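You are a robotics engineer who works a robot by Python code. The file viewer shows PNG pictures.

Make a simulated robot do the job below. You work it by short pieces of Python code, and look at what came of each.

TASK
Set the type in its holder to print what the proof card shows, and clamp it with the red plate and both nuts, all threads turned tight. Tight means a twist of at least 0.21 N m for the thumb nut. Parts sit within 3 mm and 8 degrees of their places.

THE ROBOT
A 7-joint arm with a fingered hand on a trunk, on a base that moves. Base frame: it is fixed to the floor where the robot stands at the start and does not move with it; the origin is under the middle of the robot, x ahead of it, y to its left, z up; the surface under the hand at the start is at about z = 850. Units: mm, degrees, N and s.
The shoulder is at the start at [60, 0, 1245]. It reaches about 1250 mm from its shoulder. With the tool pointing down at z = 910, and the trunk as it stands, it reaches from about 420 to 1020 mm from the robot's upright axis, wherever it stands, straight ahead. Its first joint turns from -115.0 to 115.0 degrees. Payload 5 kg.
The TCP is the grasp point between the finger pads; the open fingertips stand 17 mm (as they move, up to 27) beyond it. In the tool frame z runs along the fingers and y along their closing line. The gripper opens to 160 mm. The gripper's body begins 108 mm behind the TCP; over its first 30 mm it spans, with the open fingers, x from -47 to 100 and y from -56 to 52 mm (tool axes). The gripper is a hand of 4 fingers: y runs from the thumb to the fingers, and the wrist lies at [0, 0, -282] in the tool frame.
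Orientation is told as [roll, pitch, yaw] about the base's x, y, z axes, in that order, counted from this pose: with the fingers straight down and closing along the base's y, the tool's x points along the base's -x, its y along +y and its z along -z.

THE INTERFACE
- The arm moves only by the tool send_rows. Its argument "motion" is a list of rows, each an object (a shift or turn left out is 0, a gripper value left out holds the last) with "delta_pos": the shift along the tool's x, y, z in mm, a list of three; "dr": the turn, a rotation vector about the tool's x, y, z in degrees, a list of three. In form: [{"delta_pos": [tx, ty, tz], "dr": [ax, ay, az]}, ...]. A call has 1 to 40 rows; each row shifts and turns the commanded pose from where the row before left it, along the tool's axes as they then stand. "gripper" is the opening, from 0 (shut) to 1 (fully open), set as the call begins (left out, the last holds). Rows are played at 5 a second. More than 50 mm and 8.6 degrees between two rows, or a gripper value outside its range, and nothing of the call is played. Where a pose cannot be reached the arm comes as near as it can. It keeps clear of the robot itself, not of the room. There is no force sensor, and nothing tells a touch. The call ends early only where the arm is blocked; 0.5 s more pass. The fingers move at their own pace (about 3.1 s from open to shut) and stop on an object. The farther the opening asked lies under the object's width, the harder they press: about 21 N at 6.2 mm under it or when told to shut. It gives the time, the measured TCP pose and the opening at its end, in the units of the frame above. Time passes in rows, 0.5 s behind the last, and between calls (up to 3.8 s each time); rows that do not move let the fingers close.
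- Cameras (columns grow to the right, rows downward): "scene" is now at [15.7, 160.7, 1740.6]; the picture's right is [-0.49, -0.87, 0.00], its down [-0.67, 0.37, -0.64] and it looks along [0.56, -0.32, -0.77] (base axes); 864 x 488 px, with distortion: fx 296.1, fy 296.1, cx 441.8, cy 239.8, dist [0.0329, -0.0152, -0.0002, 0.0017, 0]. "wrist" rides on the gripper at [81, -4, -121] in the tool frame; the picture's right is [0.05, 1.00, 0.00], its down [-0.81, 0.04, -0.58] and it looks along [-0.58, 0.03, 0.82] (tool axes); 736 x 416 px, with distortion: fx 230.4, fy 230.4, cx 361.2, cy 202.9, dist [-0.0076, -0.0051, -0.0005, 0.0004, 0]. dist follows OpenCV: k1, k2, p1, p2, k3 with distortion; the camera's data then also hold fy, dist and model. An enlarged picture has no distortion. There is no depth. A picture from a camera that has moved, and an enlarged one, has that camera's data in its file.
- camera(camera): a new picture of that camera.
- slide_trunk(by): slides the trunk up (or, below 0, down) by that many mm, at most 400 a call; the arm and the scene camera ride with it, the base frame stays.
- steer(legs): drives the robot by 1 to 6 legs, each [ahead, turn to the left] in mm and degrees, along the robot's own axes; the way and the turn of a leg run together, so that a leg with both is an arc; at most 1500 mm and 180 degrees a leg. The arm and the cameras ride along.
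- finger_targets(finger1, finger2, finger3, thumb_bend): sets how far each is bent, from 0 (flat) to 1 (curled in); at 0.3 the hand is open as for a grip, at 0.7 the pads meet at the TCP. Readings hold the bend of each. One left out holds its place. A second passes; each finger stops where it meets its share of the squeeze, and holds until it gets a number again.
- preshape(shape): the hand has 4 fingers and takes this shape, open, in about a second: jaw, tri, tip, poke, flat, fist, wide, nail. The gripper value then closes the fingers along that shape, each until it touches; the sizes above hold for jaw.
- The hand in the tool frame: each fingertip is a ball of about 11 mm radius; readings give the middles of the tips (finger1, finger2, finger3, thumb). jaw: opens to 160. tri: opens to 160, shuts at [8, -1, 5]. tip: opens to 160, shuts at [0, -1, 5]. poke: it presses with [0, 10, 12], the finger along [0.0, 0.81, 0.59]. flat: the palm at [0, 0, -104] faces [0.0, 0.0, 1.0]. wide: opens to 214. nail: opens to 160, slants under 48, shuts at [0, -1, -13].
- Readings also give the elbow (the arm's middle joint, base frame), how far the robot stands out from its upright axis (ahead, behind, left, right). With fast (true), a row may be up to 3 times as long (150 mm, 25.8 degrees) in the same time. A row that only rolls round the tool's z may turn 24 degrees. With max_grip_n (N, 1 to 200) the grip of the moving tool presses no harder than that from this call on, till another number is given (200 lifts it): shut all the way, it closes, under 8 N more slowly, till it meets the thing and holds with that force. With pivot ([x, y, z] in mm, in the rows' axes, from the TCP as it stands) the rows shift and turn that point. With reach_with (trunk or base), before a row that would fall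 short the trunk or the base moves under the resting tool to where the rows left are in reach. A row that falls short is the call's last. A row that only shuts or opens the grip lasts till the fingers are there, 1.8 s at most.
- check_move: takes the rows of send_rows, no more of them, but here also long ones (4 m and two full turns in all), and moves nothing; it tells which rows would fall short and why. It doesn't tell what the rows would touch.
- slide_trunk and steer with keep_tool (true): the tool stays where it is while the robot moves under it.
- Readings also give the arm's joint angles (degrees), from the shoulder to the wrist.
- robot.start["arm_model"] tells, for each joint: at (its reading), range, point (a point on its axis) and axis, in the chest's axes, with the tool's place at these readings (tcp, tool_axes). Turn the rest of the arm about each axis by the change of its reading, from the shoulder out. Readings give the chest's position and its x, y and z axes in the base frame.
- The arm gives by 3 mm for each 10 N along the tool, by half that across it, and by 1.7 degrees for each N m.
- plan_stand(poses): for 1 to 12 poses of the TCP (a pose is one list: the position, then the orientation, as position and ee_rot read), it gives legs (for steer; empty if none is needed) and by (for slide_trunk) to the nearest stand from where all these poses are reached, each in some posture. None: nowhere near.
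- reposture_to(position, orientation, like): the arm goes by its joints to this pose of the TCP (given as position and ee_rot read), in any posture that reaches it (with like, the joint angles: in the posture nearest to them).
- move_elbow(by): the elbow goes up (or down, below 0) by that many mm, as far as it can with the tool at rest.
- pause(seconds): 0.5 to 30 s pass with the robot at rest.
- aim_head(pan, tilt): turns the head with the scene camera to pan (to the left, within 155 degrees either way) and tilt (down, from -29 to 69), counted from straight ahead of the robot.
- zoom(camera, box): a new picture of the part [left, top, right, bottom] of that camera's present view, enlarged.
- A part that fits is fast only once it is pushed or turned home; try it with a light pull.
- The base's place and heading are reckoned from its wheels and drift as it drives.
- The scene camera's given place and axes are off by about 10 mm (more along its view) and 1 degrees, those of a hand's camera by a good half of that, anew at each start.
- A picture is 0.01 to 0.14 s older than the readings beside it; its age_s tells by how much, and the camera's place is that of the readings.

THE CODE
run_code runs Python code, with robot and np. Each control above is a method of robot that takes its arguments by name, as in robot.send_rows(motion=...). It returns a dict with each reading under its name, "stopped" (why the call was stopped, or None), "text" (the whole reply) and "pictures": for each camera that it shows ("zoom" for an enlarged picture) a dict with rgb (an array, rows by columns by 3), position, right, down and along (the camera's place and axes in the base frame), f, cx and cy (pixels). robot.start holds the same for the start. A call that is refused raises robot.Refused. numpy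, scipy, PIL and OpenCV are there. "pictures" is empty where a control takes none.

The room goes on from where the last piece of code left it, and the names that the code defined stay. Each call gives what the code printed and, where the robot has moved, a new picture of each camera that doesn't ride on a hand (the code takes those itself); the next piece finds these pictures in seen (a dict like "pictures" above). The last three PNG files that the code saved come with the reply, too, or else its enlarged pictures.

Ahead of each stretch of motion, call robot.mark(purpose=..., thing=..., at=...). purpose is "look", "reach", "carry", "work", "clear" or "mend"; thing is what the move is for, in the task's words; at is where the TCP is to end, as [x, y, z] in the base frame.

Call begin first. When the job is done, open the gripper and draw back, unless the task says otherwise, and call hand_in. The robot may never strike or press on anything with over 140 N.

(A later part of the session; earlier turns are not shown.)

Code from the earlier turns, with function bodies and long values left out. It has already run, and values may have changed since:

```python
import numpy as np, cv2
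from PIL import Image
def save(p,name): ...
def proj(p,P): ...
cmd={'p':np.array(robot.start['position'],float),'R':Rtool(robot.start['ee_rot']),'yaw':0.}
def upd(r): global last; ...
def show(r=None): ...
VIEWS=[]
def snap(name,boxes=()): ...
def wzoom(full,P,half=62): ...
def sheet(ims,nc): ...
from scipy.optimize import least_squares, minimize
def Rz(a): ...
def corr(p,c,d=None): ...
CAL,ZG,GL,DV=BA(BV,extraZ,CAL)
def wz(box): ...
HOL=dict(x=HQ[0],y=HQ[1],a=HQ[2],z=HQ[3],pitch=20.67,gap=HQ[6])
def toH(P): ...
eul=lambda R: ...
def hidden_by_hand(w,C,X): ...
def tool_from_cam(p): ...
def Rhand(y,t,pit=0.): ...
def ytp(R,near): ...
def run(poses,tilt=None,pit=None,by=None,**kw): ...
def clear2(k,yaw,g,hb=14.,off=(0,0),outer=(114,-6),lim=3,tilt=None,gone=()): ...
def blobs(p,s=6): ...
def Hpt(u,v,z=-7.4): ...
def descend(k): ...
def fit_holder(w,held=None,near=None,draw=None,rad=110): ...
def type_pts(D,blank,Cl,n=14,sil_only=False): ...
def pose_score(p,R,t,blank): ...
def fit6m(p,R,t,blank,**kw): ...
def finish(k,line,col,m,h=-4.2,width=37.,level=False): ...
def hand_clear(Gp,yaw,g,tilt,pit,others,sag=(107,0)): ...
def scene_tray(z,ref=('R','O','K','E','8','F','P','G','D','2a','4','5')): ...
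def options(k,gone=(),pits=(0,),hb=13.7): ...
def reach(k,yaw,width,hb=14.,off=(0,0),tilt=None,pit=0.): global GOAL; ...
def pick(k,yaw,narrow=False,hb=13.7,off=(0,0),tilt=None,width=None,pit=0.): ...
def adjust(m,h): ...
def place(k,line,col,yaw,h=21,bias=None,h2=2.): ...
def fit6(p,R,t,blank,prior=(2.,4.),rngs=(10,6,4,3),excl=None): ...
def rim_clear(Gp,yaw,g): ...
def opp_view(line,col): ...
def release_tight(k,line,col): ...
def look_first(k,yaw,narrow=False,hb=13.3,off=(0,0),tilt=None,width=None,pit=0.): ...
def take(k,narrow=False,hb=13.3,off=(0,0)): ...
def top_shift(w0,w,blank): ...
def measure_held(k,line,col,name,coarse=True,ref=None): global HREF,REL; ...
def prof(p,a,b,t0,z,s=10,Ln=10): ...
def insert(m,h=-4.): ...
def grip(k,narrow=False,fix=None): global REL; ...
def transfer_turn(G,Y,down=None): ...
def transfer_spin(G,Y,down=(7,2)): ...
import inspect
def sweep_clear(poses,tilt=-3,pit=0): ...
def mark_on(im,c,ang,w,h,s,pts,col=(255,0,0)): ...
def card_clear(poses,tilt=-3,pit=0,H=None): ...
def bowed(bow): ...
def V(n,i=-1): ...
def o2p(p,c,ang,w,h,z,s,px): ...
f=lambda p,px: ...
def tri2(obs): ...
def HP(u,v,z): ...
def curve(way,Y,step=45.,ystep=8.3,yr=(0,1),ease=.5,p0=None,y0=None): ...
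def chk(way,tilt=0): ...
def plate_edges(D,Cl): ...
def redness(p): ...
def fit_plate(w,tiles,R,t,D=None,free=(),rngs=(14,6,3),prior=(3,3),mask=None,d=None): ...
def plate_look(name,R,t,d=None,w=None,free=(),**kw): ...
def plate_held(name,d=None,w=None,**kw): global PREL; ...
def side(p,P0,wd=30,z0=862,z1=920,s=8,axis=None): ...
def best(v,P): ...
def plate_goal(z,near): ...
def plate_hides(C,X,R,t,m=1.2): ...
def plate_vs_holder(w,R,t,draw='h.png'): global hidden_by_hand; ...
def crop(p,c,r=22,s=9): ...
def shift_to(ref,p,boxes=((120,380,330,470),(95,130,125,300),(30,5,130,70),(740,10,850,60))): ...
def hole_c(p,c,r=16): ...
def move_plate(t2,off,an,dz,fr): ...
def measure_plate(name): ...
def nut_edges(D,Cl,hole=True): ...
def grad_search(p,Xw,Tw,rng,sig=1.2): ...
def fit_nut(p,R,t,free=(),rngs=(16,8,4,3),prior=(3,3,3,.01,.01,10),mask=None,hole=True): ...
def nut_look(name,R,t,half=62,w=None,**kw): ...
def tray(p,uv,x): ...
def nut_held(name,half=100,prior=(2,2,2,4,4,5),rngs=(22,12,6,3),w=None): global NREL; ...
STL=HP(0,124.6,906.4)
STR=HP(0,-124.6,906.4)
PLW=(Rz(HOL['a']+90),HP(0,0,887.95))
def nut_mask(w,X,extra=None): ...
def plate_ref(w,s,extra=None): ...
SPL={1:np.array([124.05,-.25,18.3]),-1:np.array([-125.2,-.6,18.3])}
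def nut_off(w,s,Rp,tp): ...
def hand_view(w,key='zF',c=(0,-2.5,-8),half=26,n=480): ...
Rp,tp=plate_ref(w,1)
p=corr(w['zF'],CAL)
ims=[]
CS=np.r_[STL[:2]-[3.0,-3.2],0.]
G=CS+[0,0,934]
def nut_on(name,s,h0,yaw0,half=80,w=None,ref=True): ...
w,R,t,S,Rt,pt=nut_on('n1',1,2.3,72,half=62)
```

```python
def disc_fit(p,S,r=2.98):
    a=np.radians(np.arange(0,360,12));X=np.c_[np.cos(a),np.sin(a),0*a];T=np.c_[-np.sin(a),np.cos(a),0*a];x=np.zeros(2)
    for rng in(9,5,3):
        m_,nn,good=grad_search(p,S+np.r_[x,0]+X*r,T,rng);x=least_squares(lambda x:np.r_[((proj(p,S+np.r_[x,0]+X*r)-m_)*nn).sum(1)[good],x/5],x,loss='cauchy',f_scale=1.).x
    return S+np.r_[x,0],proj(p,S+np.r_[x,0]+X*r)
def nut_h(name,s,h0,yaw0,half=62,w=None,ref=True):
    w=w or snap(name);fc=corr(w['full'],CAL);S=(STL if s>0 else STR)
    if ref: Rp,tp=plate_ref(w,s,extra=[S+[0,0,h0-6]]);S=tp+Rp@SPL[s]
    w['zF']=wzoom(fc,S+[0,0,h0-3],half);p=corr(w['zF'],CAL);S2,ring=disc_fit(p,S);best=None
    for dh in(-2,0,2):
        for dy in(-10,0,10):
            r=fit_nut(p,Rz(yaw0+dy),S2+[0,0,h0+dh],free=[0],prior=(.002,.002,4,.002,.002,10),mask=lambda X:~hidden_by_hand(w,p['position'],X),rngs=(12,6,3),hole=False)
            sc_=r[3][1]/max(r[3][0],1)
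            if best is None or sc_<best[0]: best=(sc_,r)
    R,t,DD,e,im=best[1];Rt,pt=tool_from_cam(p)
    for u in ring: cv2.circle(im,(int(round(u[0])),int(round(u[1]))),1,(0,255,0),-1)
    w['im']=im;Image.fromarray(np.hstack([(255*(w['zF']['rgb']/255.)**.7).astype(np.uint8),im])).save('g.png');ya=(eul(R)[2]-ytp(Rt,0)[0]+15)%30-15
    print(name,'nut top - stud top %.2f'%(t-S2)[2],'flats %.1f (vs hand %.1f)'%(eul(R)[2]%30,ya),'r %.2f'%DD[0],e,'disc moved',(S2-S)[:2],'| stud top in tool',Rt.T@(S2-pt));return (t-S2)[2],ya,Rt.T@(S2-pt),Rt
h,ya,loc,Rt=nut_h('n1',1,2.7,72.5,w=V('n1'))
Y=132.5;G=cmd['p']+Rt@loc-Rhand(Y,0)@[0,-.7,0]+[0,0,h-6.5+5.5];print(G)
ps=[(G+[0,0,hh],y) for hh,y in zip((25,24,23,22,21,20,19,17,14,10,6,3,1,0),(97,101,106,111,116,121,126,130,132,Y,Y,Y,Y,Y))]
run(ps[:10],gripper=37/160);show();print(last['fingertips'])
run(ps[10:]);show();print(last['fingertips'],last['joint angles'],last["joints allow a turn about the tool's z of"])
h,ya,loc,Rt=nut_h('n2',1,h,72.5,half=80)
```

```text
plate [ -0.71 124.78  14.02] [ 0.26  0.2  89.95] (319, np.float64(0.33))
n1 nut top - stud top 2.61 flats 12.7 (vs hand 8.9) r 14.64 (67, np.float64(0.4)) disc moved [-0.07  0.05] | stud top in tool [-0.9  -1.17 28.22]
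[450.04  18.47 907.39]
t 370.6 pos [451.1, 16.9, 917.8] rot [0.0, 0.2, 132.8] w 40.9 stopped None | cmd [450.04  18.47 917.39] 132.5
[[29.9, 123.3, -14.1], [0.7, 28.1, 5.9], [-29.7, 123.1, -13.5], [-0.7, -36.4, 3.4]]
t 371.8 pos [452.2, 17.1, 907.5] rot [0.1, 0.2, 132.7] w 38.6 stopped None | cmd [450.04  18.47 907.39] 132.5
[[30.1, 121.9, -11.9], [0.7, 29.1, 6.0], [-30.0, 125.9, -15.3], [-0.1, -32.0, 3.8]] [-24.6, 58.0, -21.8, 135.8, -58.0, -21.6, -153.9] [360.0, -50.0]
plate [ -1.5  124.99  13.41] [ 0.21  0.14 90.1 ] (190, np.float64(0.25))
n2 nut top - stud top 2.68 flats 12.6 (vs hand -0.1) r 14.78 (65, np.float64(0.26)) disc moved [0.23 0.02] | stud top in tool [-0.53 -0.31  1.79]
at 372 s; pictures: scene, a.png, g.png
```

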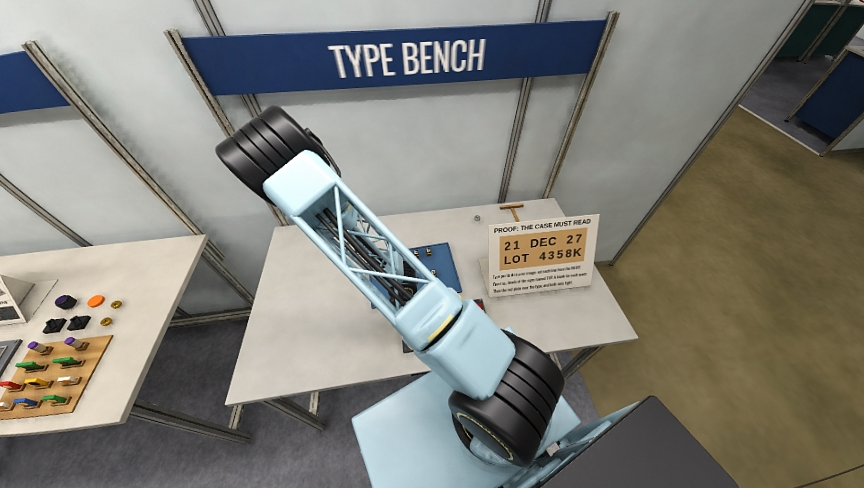

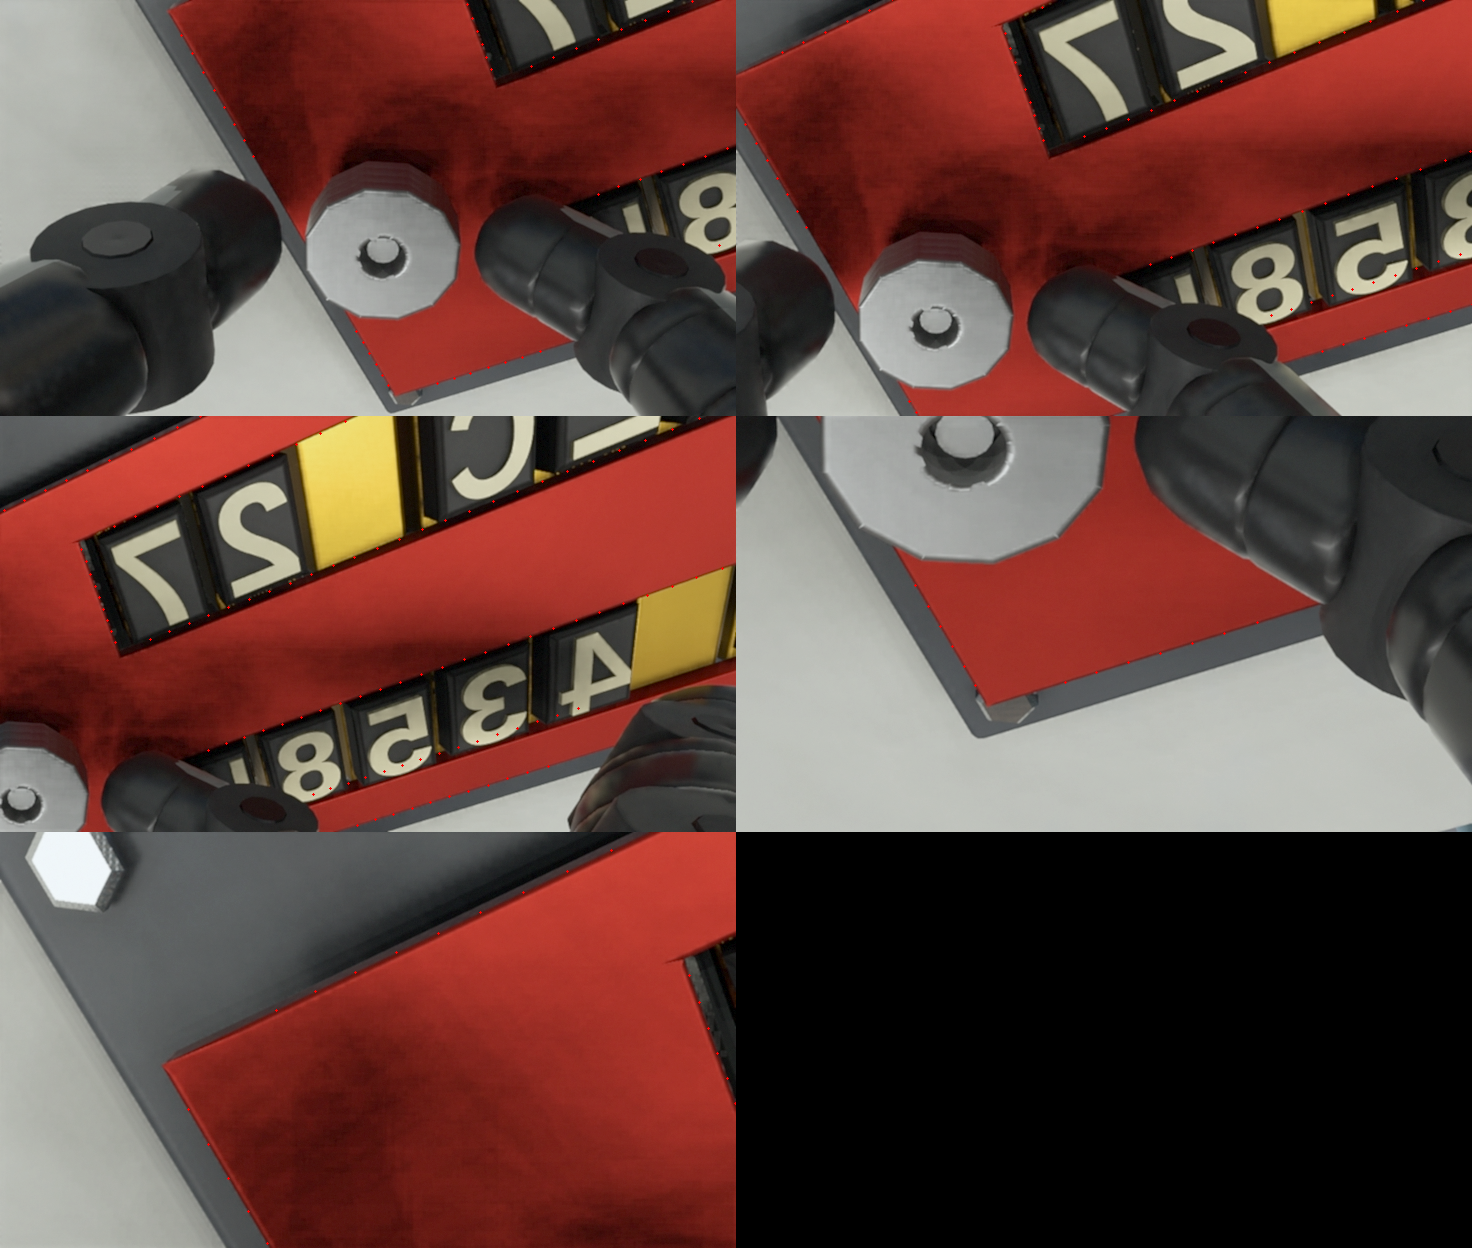

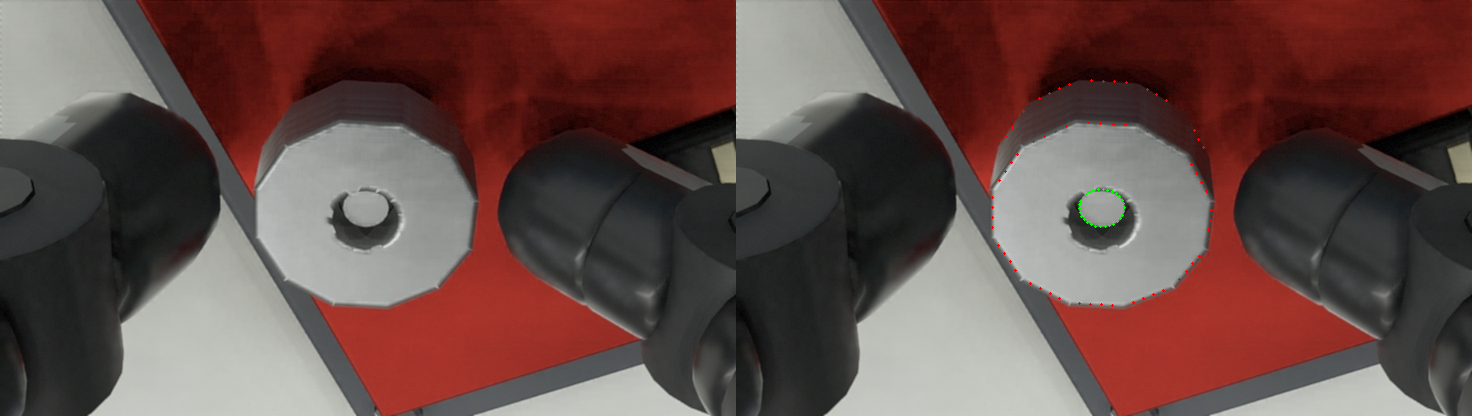

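```python
def spin(deg,first=0,dz=0.,shift=None,step=24.,**kw):
    """deg>0: clockwise from above; first = rows at rest before turning"""
    n=int(np.ceil(abs(deg)/step-1e-9)) if deg else 0;rows=[{"delta_pos":[0,0,0],"dr":[0,0,0]}]*first
    if shift is not None: rows=[{"delta_pos":(cmd['R'].T@np.array(shift,float)).tolist(),"dr":[0,0,0]}]+rows
    rows=rows+[{"delta_pos":[0,0,dz/n],"dr":[0,0,deg/n]} for _ in range(n)]
    t=robot.check_move(motion=rows)['text']
    if not t.startswith('every row'): raise Exception(t)
    r=robot.send_rows(motion=rows,**kw);Y=cmd['yaw']-deg
    cmd.update(p=cmd['p']+(0 if shift is None else np.array(shift,float))-[0,0,dz],yaw=Y,R=Rhand(Y,cmd['tilt'],cmd['pit']));upd(r);show();print('   ',r['fingertips'],r['joint angles'])
    if r['stopped']: raise Exception(r['text'])
print(cmd['tilt'],cmd['pit'])
robot.mark(purpose="work",thing="nut",at=cmd['p'].tolist())
spin(180,first=1,gripper=20/160,max_grip_n=8)
h,ya,loc,Rt=nut_h('n3',1,2,72.5,half=80)
```

```text
0.0 0.0
t 375.0 pos [452.8, 17.1, 907.4] rot [-0.2, -0.1, -48.1] w 24.6 stopped None | cmd [450.04  18.47 907.39] -47.5
    [[28.9, 107.0, -0.4], [-0.1, 21.6, 6.3], [-30.9, 99.6, 3.5], [-1.0, -25.1, 3.8]] [1.6, 54.5, 4.2, 135.6, 20.9, -10.6, -61.6]
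plate [ -0.06 123.98  14.2 ] [-0.33 -0.33 89.96] (267, np.float64(0.44))
n3 nut top - stud top 2.68 flats 11.6 (vs hand -0.3) r 15.00 (44, np.float64(0.23)) disc moved [0.2  0.69] | stud top in tool [-1.08 -1.53  1.8 ]
at 375 s; pictures: scene, a.png, g.png
```

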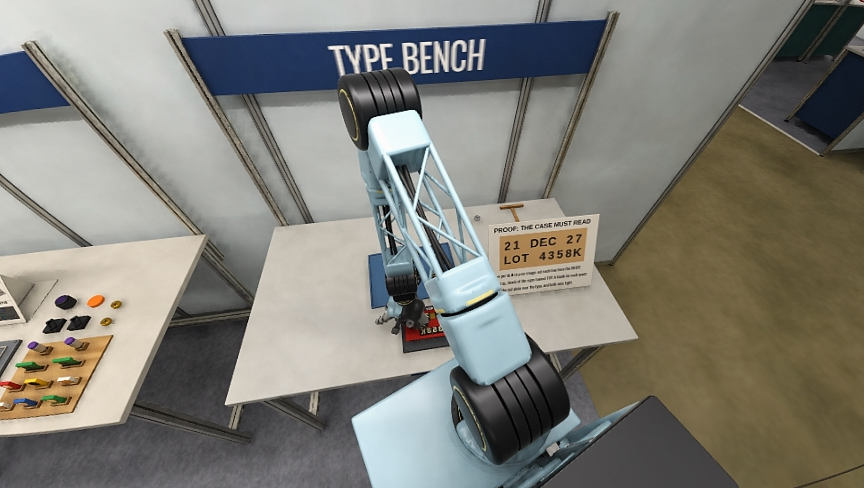

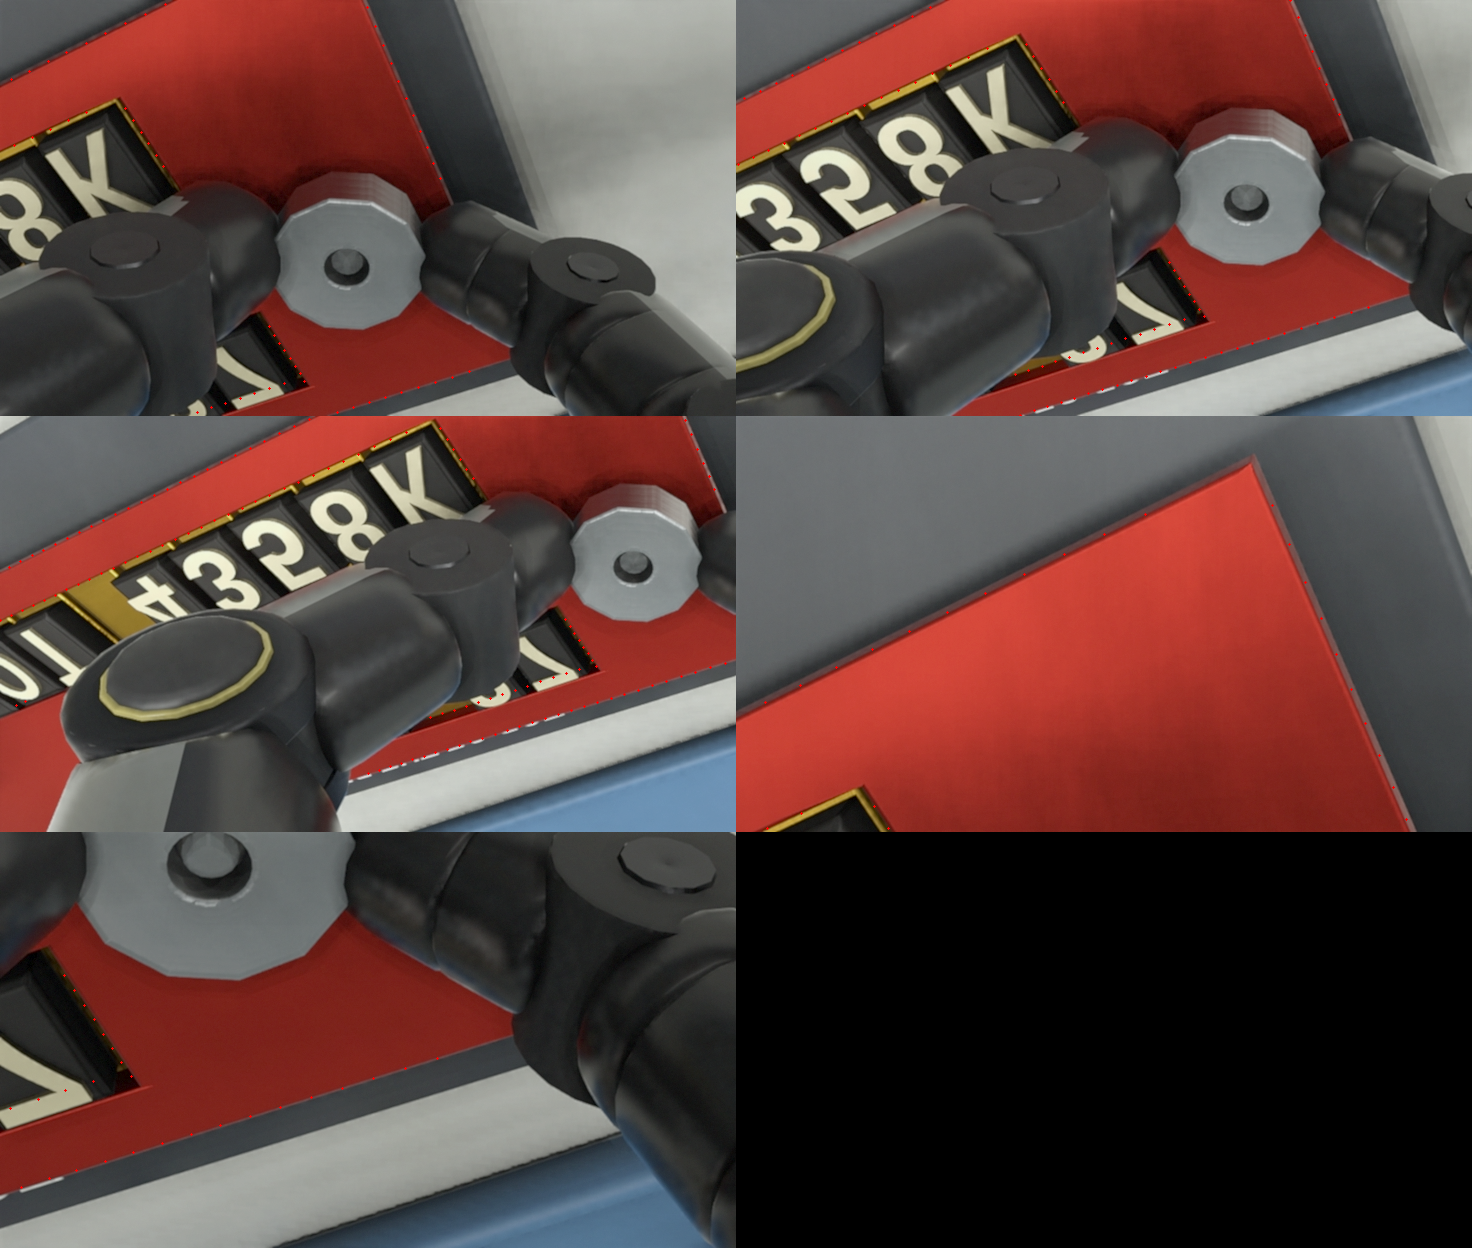

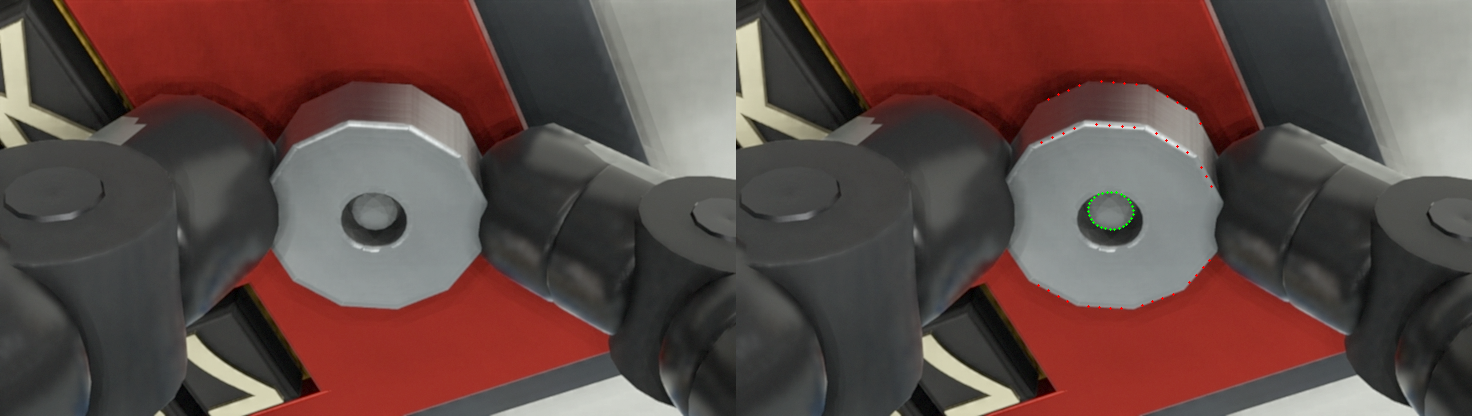

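```python
try: spin(180,dz=1.5)
except robot.Refused as e:
    print('refused',e);spin(180,shift=[0,0,-1.2])
h,ya,loc,Rt=nut_h('n4',1,2,72.5,half=80);Image.fromarray(np.hstack([hand_view(V(n),c=(0,-1,2),half=22) for n in('n2','n3','n4')])).save('a.png')
```

```text
t 377.0 pos [451.5, 16.5, 908.4] rot [0.1, 0.1, 132.1] w 24.3 stopped None | cmd [450.04  18.47 905.89] -227.5
    [[28.9, 107.0, -0.4], [0.3, 22.5, 5.7], [-30.9, 99.6, 3.5], [0.0, -24.6, 4.4]] [37.2, 67.2, 39.4, 135.8, 67.6, -39.4, 56.3]
plate [ -1.05 125.87  15.53] [ 0.18  0.05 90.06] (187, np.float64(0.22))
n4 nut top - stud top 1.55 flats 12.1 (vs hand -0.1) r 14.75 (41, np.float64(0.21)) disc moved [ 0.24 -0.01] | stud top in tool [-0.38 -0.36  1.1 ]
at 377 s; pictures: scene, g.png, a.png
```

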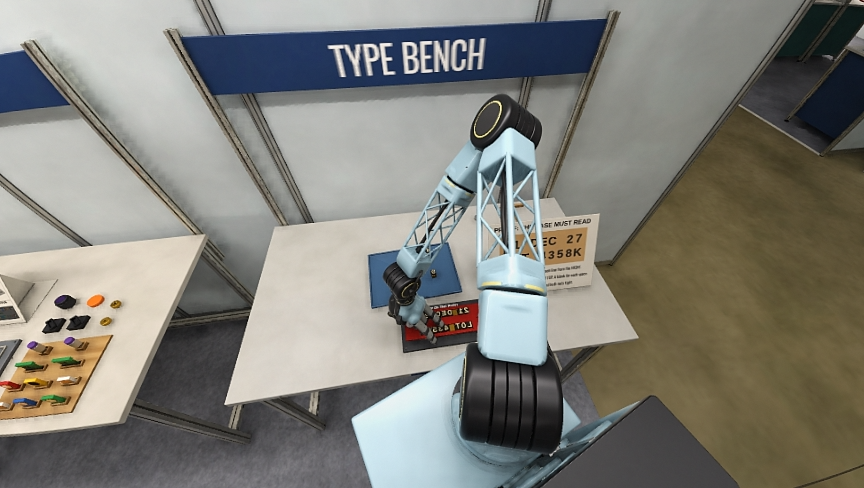

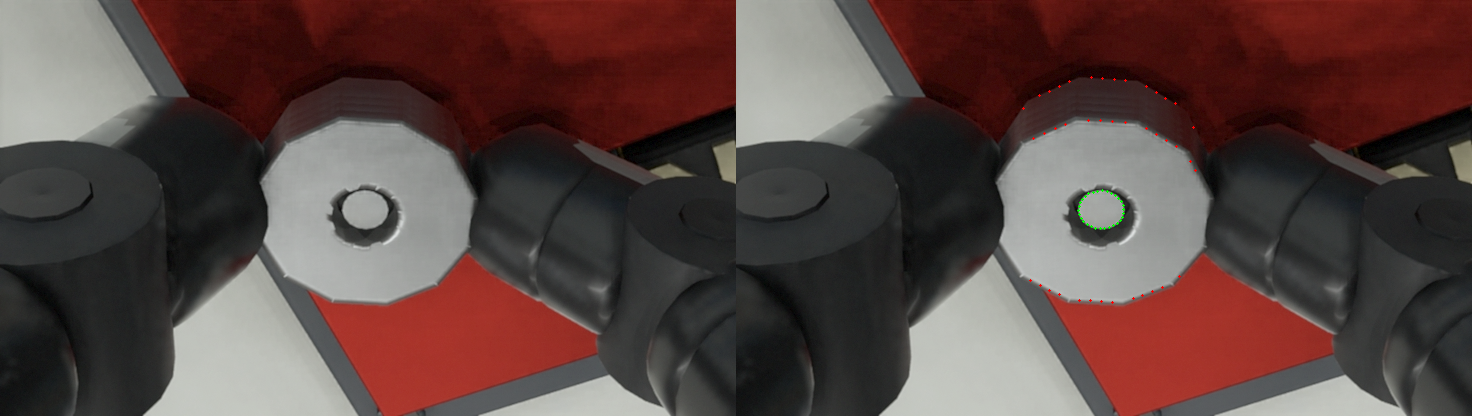

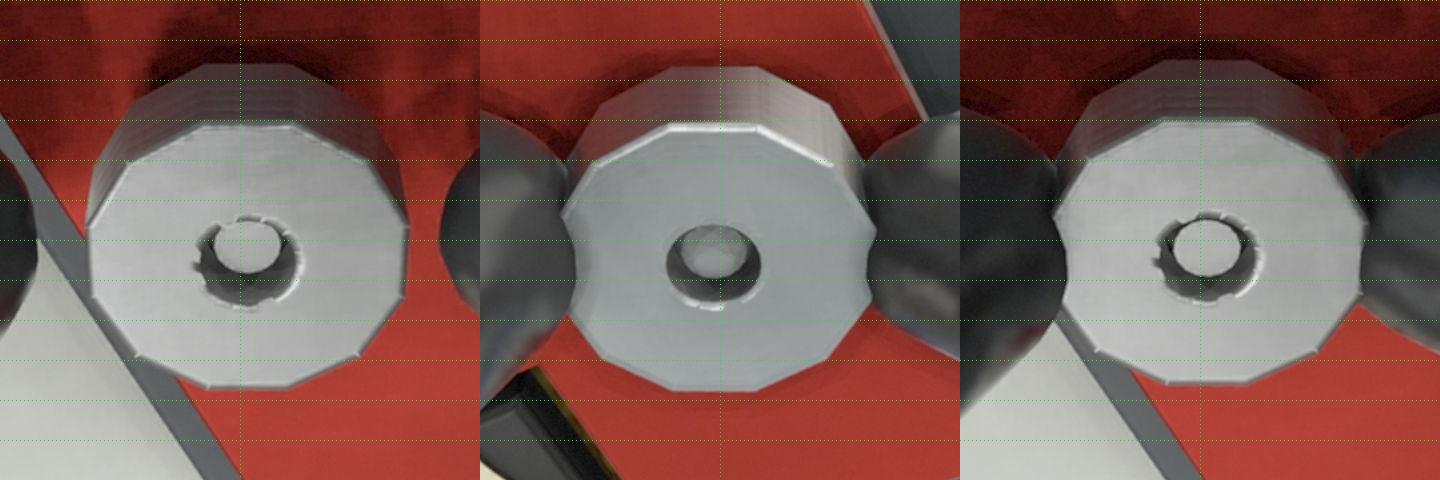

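```python
print(last["joints allow a turn about the tool's z of"])
def quiet_h(name,s,h0):
    import io,contextlib
    b=io.StringIO()
    with contextlib.redirect_stdout(b): r=nut_h(name,s,h0,cmd['yaw'],half=80)
    print(b.getvalue().split('\n')[-2]);return r
def stroke(deg,zs,ze,zb,force=8,grip=20.,back=None):
    """open, wind back at height zb, pinch at zs, turn down to ze"""
    back=deg if back is None else back;z=cmd['p'][2];n=int(np.ceil(back/24));zz=np.interp(np.arange(n+1),[0,2,n-3,n],[z,zb,zb,zs])
    rows=[{"delta_pos":[0,0,0],"dr":[0,0,0]}]+[{"delta_pos":[0,0,float(zz[i]-zz[i+1])],"dr":[0,0,-back/n]} for i in range(n)]
    t=robot.check_move(motion=rows)['text'];assert t.startswith('every row'),t
    r=robot.send_rows(motion=rows,gripper=37/160);Y=cmd['yaw']+back;cmd.update(p=np.r_[cmd['p'][:2],zs],yaw=Y,R=Rhand(Y,0,0));upd(r);show();assert not r['stopped']
    if deg: spin(deg,first=1,dz=zs-ze,gripper=grip/160,max_grip_n=force)
spin(90,dz=.3);print(last['elbow'])
stroke(450,906.2,904.9,907.)
h,ya,loc,Rt=quiet_h('n5',1,-.2)
```

```text
[140.0, -360.0]
t 378.3 pos [452.0, 16.5, 906.2] rot [-0.4, 0.3, 42.0] w 24.9 stopped None | cmd [450.04  18.47 905.59] -317.5
    [[28.9, 107.0, -0.4], [-0.3, 21.5, 5.6], [-30.9, 99.6, 3.5], [0.0, -24.6, 4.4]] [49.4, 79.7, 51.5, 135.6, 67.9, -56.6, 137.4]
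[407.1, -353.1, 1456.5]
t 383.9 pos [452.5, 17.3, 904.9] rot [0.0, -0.1, 132.6] w 36.2 stopped None | cmd [450.04  18.47 906.2 ] 132.5
t 389.2 pos [452.1, 17.7, 906.6] rot [-0.1, 0.1, 42.2] w 24.8 stopped None | cmd [450.04  18.47 904.9 ] -317.5
    [[30.2, 94.6, 5.0], [-0.3, 22.0, 6.1], [-29.8, 93.3, 3.7], [0.0, -24.0, 3.8]] [50.3, 81.1, 52.1, 135.4, 67.5, -57.9, 136.4]
n5 nut top - stud top -0.52 flats 11.6 (vs hand -0.5) r 14.63 (45, np.float64(0.53)) disc moved [-0.63  0.75] | stud top in tool [ 0.12 -1.01 -1.57]
at 389 s; pictures: scene, a.png, g.png
```

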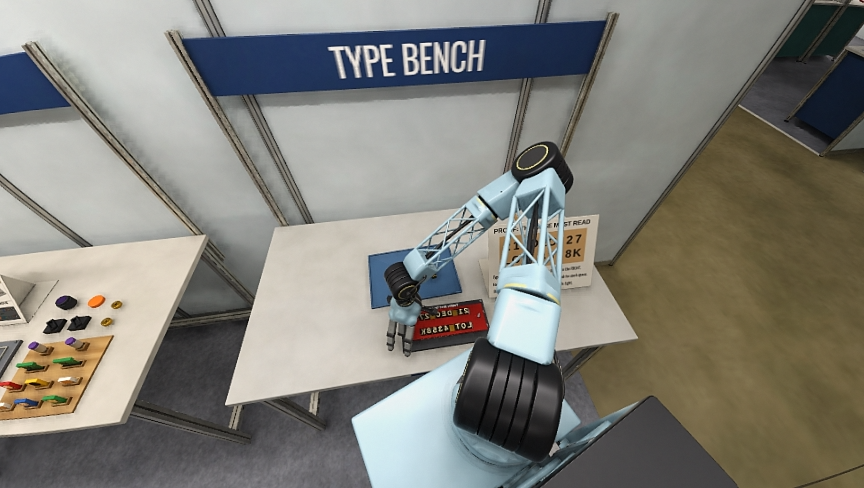

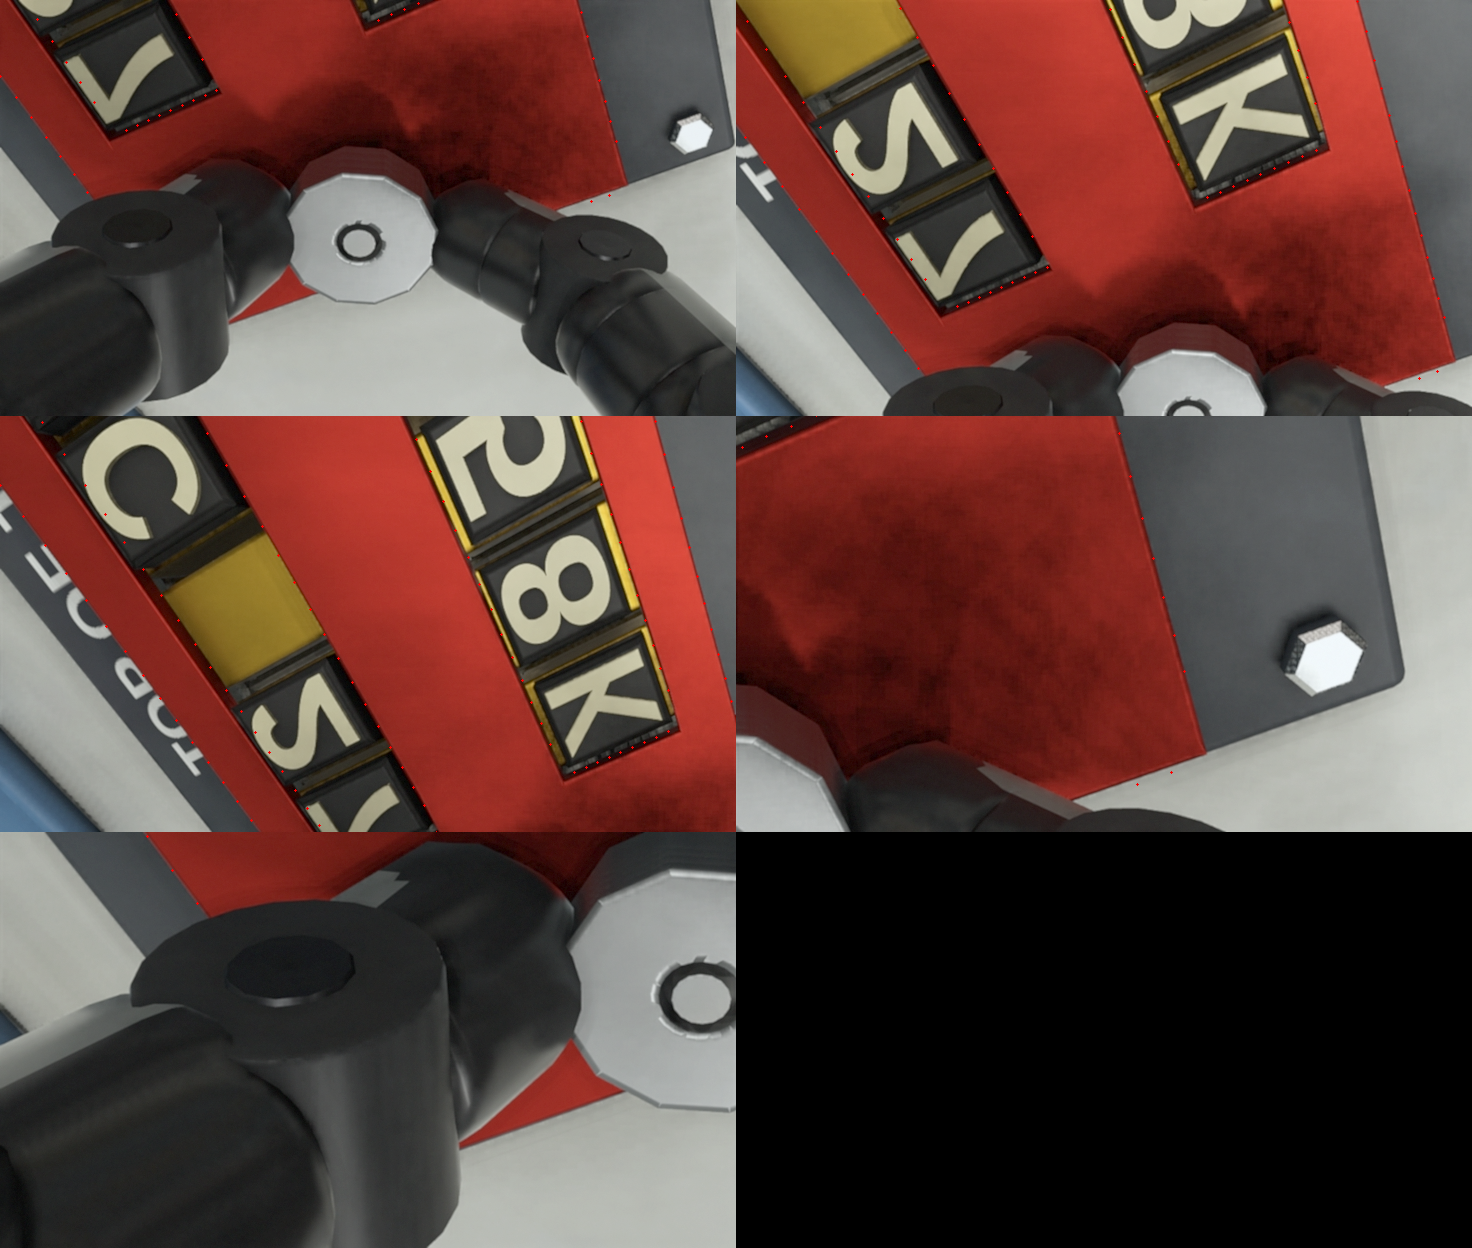

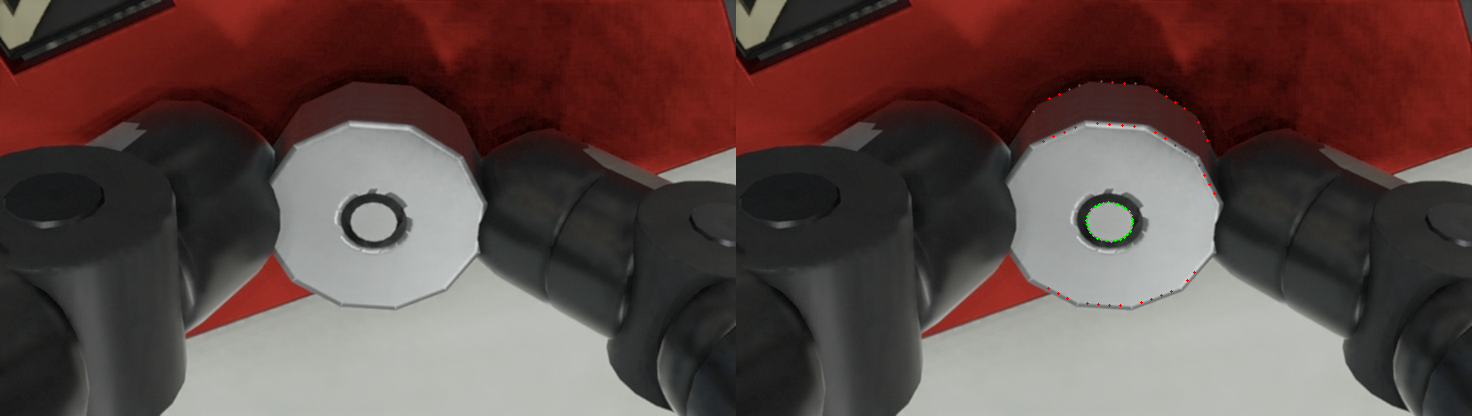

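```python
stroke(450,906.7,905.8,907.5)
h,ya,loc,Rt=quiet_h('n6',1,-1.9);a0=VIEWS[-1]['im']
stroke(450,906.3,905.3,907.5)
h,ya,loc,Rt=quiet_h('n7',1,-3.4);Image.fromarray(np.hstack([a0,VIEWS[-1]['im']])).save('g.png');Image.fromarray(VIEWS[-1]['full']['rgb']).save('a.png')
```

```text
t 394.8 pos [451.2, 16.9, 906.6] rot [-0.2, 0.1, 132.7] w 35.4 stopped None | cmd [450.04  18.47 906.7 ] 132.5
t 400.1 pos [451.7, 17.1, 906.1] rot [-0.2, 0.4, 42.2] w 24.5 stopped None | cmd [450.04  18.47 905.8 ] -317.5
    [[30.8, 102.6, 2.6], [-0.1, 22.0, 5.3], [-30.1, 95.6, 4.3], [-0.2, -24.9, 3.9]] [50.8, 81.7, 52.6, 135.4, 67.7, -58.6, 135.9]
n6 nut top - stud top -2.00 flats 11.5 (vs hand -0.6) r 14.67 (45, np.float64(0.54)) disc moved [-0.25  0.67] | stud top in tool [-0.2  -1.03 -0.78]
t 405.9 pos [452.9, 16.7, 907.1] rot [0.0, -0.3, 132.8] w 35.8 stopped None | cmd [450.04  18.47 906.3 ] 132.5
t 411.3 pos [452.6, 17.0, 905.1] rot [-0.4, 0.1, 42.2] w 25.3 stopped None | cmd [450.04  18.47 905.3 ] -317.5
    [[30.8, 93.8, 3.6], [-0.7, 22.6, 6.6], [-30.1, 100.3, 2.9], [0.3, -25.2, 3.6]] [51.4, 82.8, 53.1, 135.4, 66.9, -59.9, 135.9]
n7 nut top - stud top -3.74 flats 12.6 (vs hand 0.5) r 14.97 (44, np.float64(0.35)) disc moved [0.71 0.32] | stud top in tool [-0.95 -1.07 -0.19]
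at 411 s; pictures: scene, g.png, a.png
```

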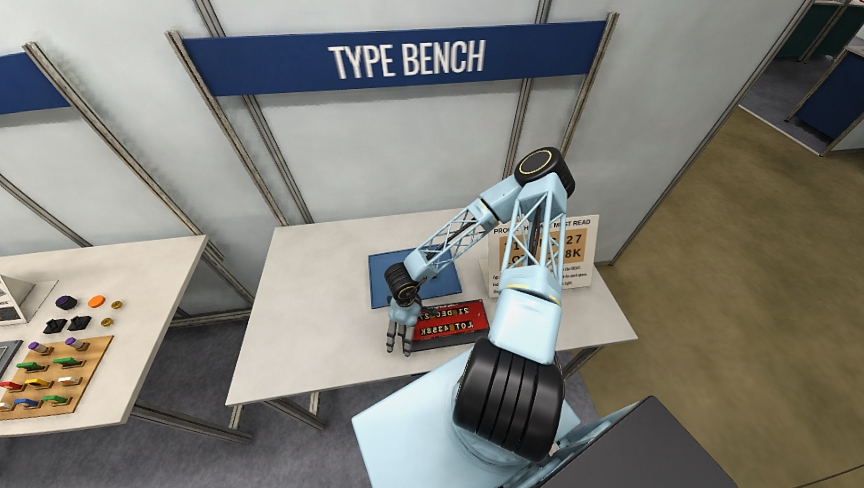

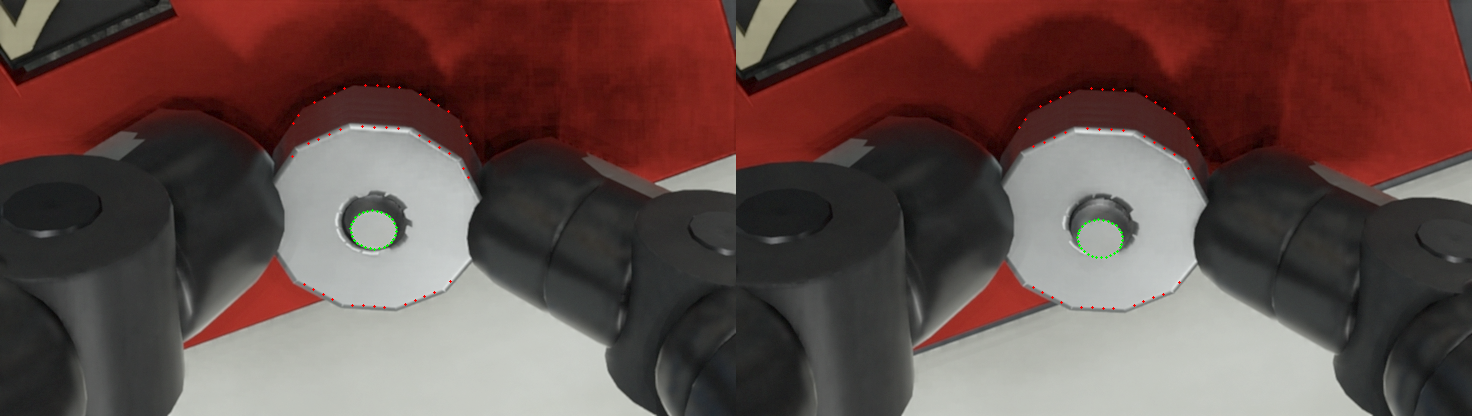

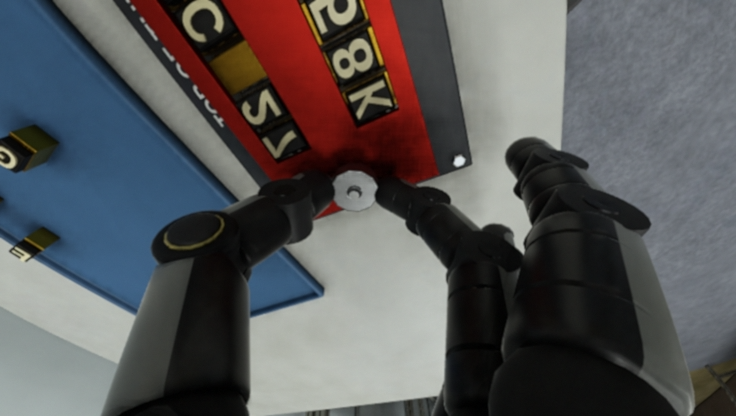

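```python
stroke(450,904.9,904.,907.5)
h,ya,loc,Rt=quiet_h('n8',1,-5.3);Image.fromarray(VIEWS[-1]['full']['rgb']).save('a.png')
zs4=robot.zoom(camera='scene',box=[385,290,505,358])['pictures']['zoom'];save(zs4,'z.png')
```

```text
t 416.9 pos [452.2, 16.5, 905.6] rot [0.1, -0.1, 132.8] w 37.3 stopped None | cmd [450.04  18.47 904.9 ] 132.5
t 422.5 pos [452.7, 16.9, 905.1] rot [-0.4, 0.2, 42.3] w 24.6 stopped None | cmd [450.04  18.47 904.  ] -317.5
    [[30.2, 97.0, 3.9], [0.0, 23.0, 6.0], [-29.4, 94.3, 4.7], [-0.2, -25.9, 3.9]] [52.1, 83.1, 53.9, 135.7, 67.1, -60.7, 135.2]
Traceback (most recent call last):
  File "code160", line 12, in nut_h
    r=fit_nut(p,Rz(yaw0+dy),S2+[0,0,h0+dh],free=[0],prior=(.002,.002,4,.002,.002,10),mask=lambda X:~hidden_by_hand(w,p['position'],X),rngs=(12,6,3),hole=False)
  File "code145", line 28, in fit_nut
    x=least_squares(lambda x:np.r_[f(x)/1.5,x[:6]/np.array(prior),(x[6:]-D[free])/2],x,loss='cauchy',f_scale=max(rng/6,.6)).x
      ~~~~~~~~~~~~~^^^^^^^^^^^^^^^^^^^^^^^^^^^^^^^^^^^^^^^^^^^^^^^^^^^^^^^^^^^^^^^^^^^^^^^^^^^^^^^^^^^^^^^^^^^^^^^^^^^^^^^^
  File "code145", line 28, in <lambda>
    x=least_squares(lambda x:np.r_[f(x)/1.5,x[:6]/np.array(prior),(x[6:]-D[free])/2],x,loss='cauchy',f_scale=max(rng/6,.6)).x
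                                   ~^^^
  File "code145", line 27, in f
    R_,t_,DD=un(x);return ((proj(p,nut_edges(DD,Cl,hole)[0]@R_.T+t_)-m_)*nn).sum(1)[good]
                            ~~~~~~~~~~~~~~~~~~~~~~~~~~~~~~~~~~~~~~~~^~~
ValueError: operands could not be broadcast together with shapes (64,2) (68,2)
at 422 s; pictures: scene, a.png
```

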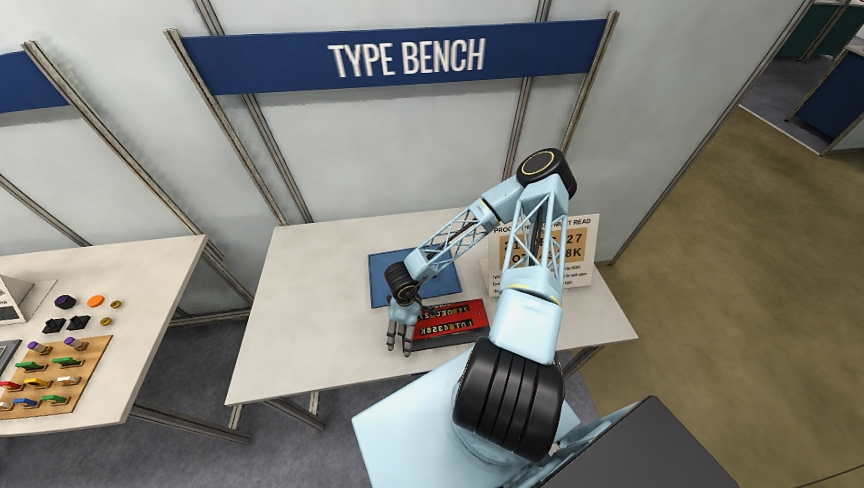

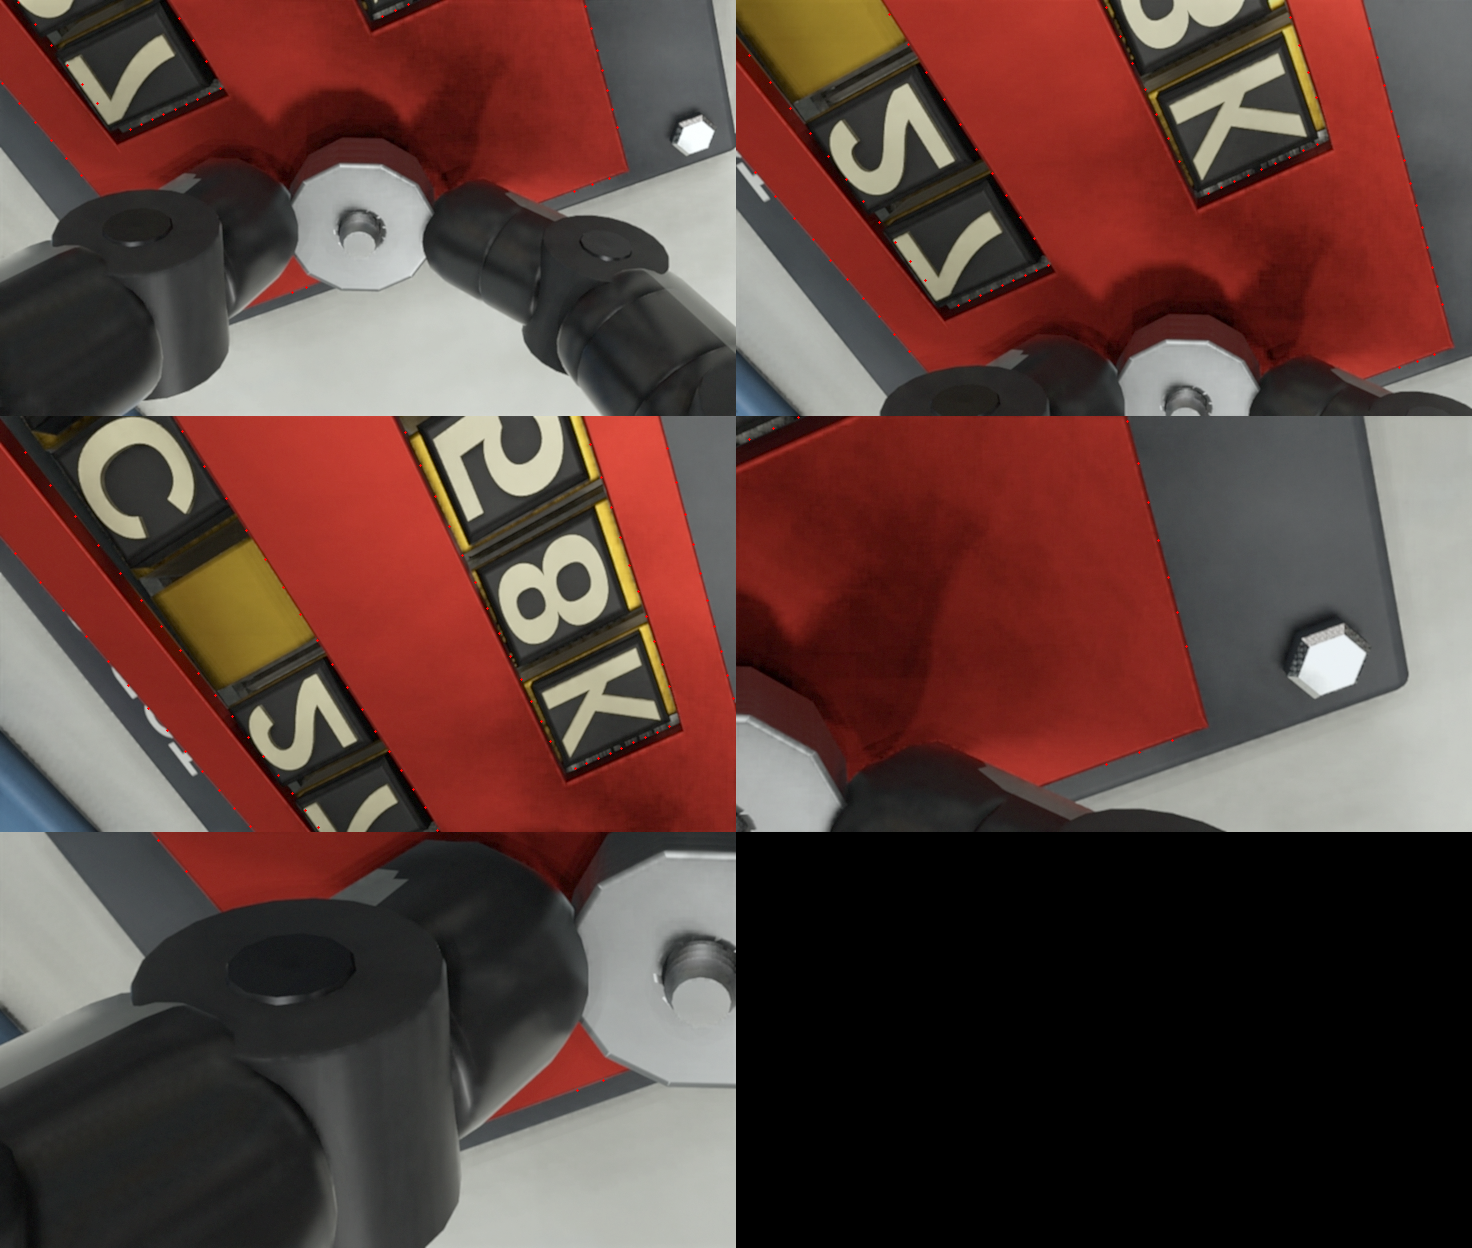

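```python
zs4=robot.zoom(camera='scene',box=[385,290,505,358])['pictures']['zoom'];save(zs4,'z.png')
src=inspect.getsource(nut_edges).replace("vis=(Cl-Vx[i])@n>8","vis=Cl@n>23");exec(src)
w=VIEWS[-1]
R,t,DD,e,ims=fit_plate(w,w['pt'],*PLW,rngs=(25,12,6,3),prior=(3,3),mask=lambda X:nut_mask(w,X,[STL-[0,0,11]]));print(toH(t),eul(Rz(-HOL['a']-90)@R),e,'holes',toH(t+np.outer([1,-1],R[:,0]*124.6)))
for n in('n5','n6','n7'):
    v=V(n);R,t,DD,e,_=fit_plate(v,v['pt'],*PLW,rngs=(25,12,6,3),prior=(3,3),mask=lambda X:nut_mask(v,X,[STL-[0,0,9]]));print(n,eul(Rz(-HOL['a']-90)@R),e,toH(t+np.outer([1,-1],R[:,0]*124.6))[:,2])
h,ya,loc,Rt=nut_h('n8',1,-5.3,cmd['yaw'],half=80,w=w,ref=False)
Image.fromarray(w['full']['rgb']).save('a.png')
```

```text
[[-0.2   0.58 26.3 ]] [0.11 6.39 0.41] (194, np.float64(0.48)) holes [[  -1.07  124.41   12.43]
 [   0.68 -123.24   40.17]]
n5 [ 0.26  0.07 -0.4 ] (189, np.float64(0.37)) [15.26 15.57]
n6 [ 0.06  0.12 -0.08] (194, np.float64(0.51)) [15.94 16.48]
n7 [-0.12  2.84  0.36] (189, np.float64(0.6)) [14.26 26.62]
n8 nut top - stud top -5.18 flats 14.8 (vs hand 2.5) r 14.87 (45, np.float64(0.35)) disc moved [0.27 0.55] | stud top in tool [-0.93 -1.   -0.45]
at 422 s; pictures: z.png, g.png, a.png
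```

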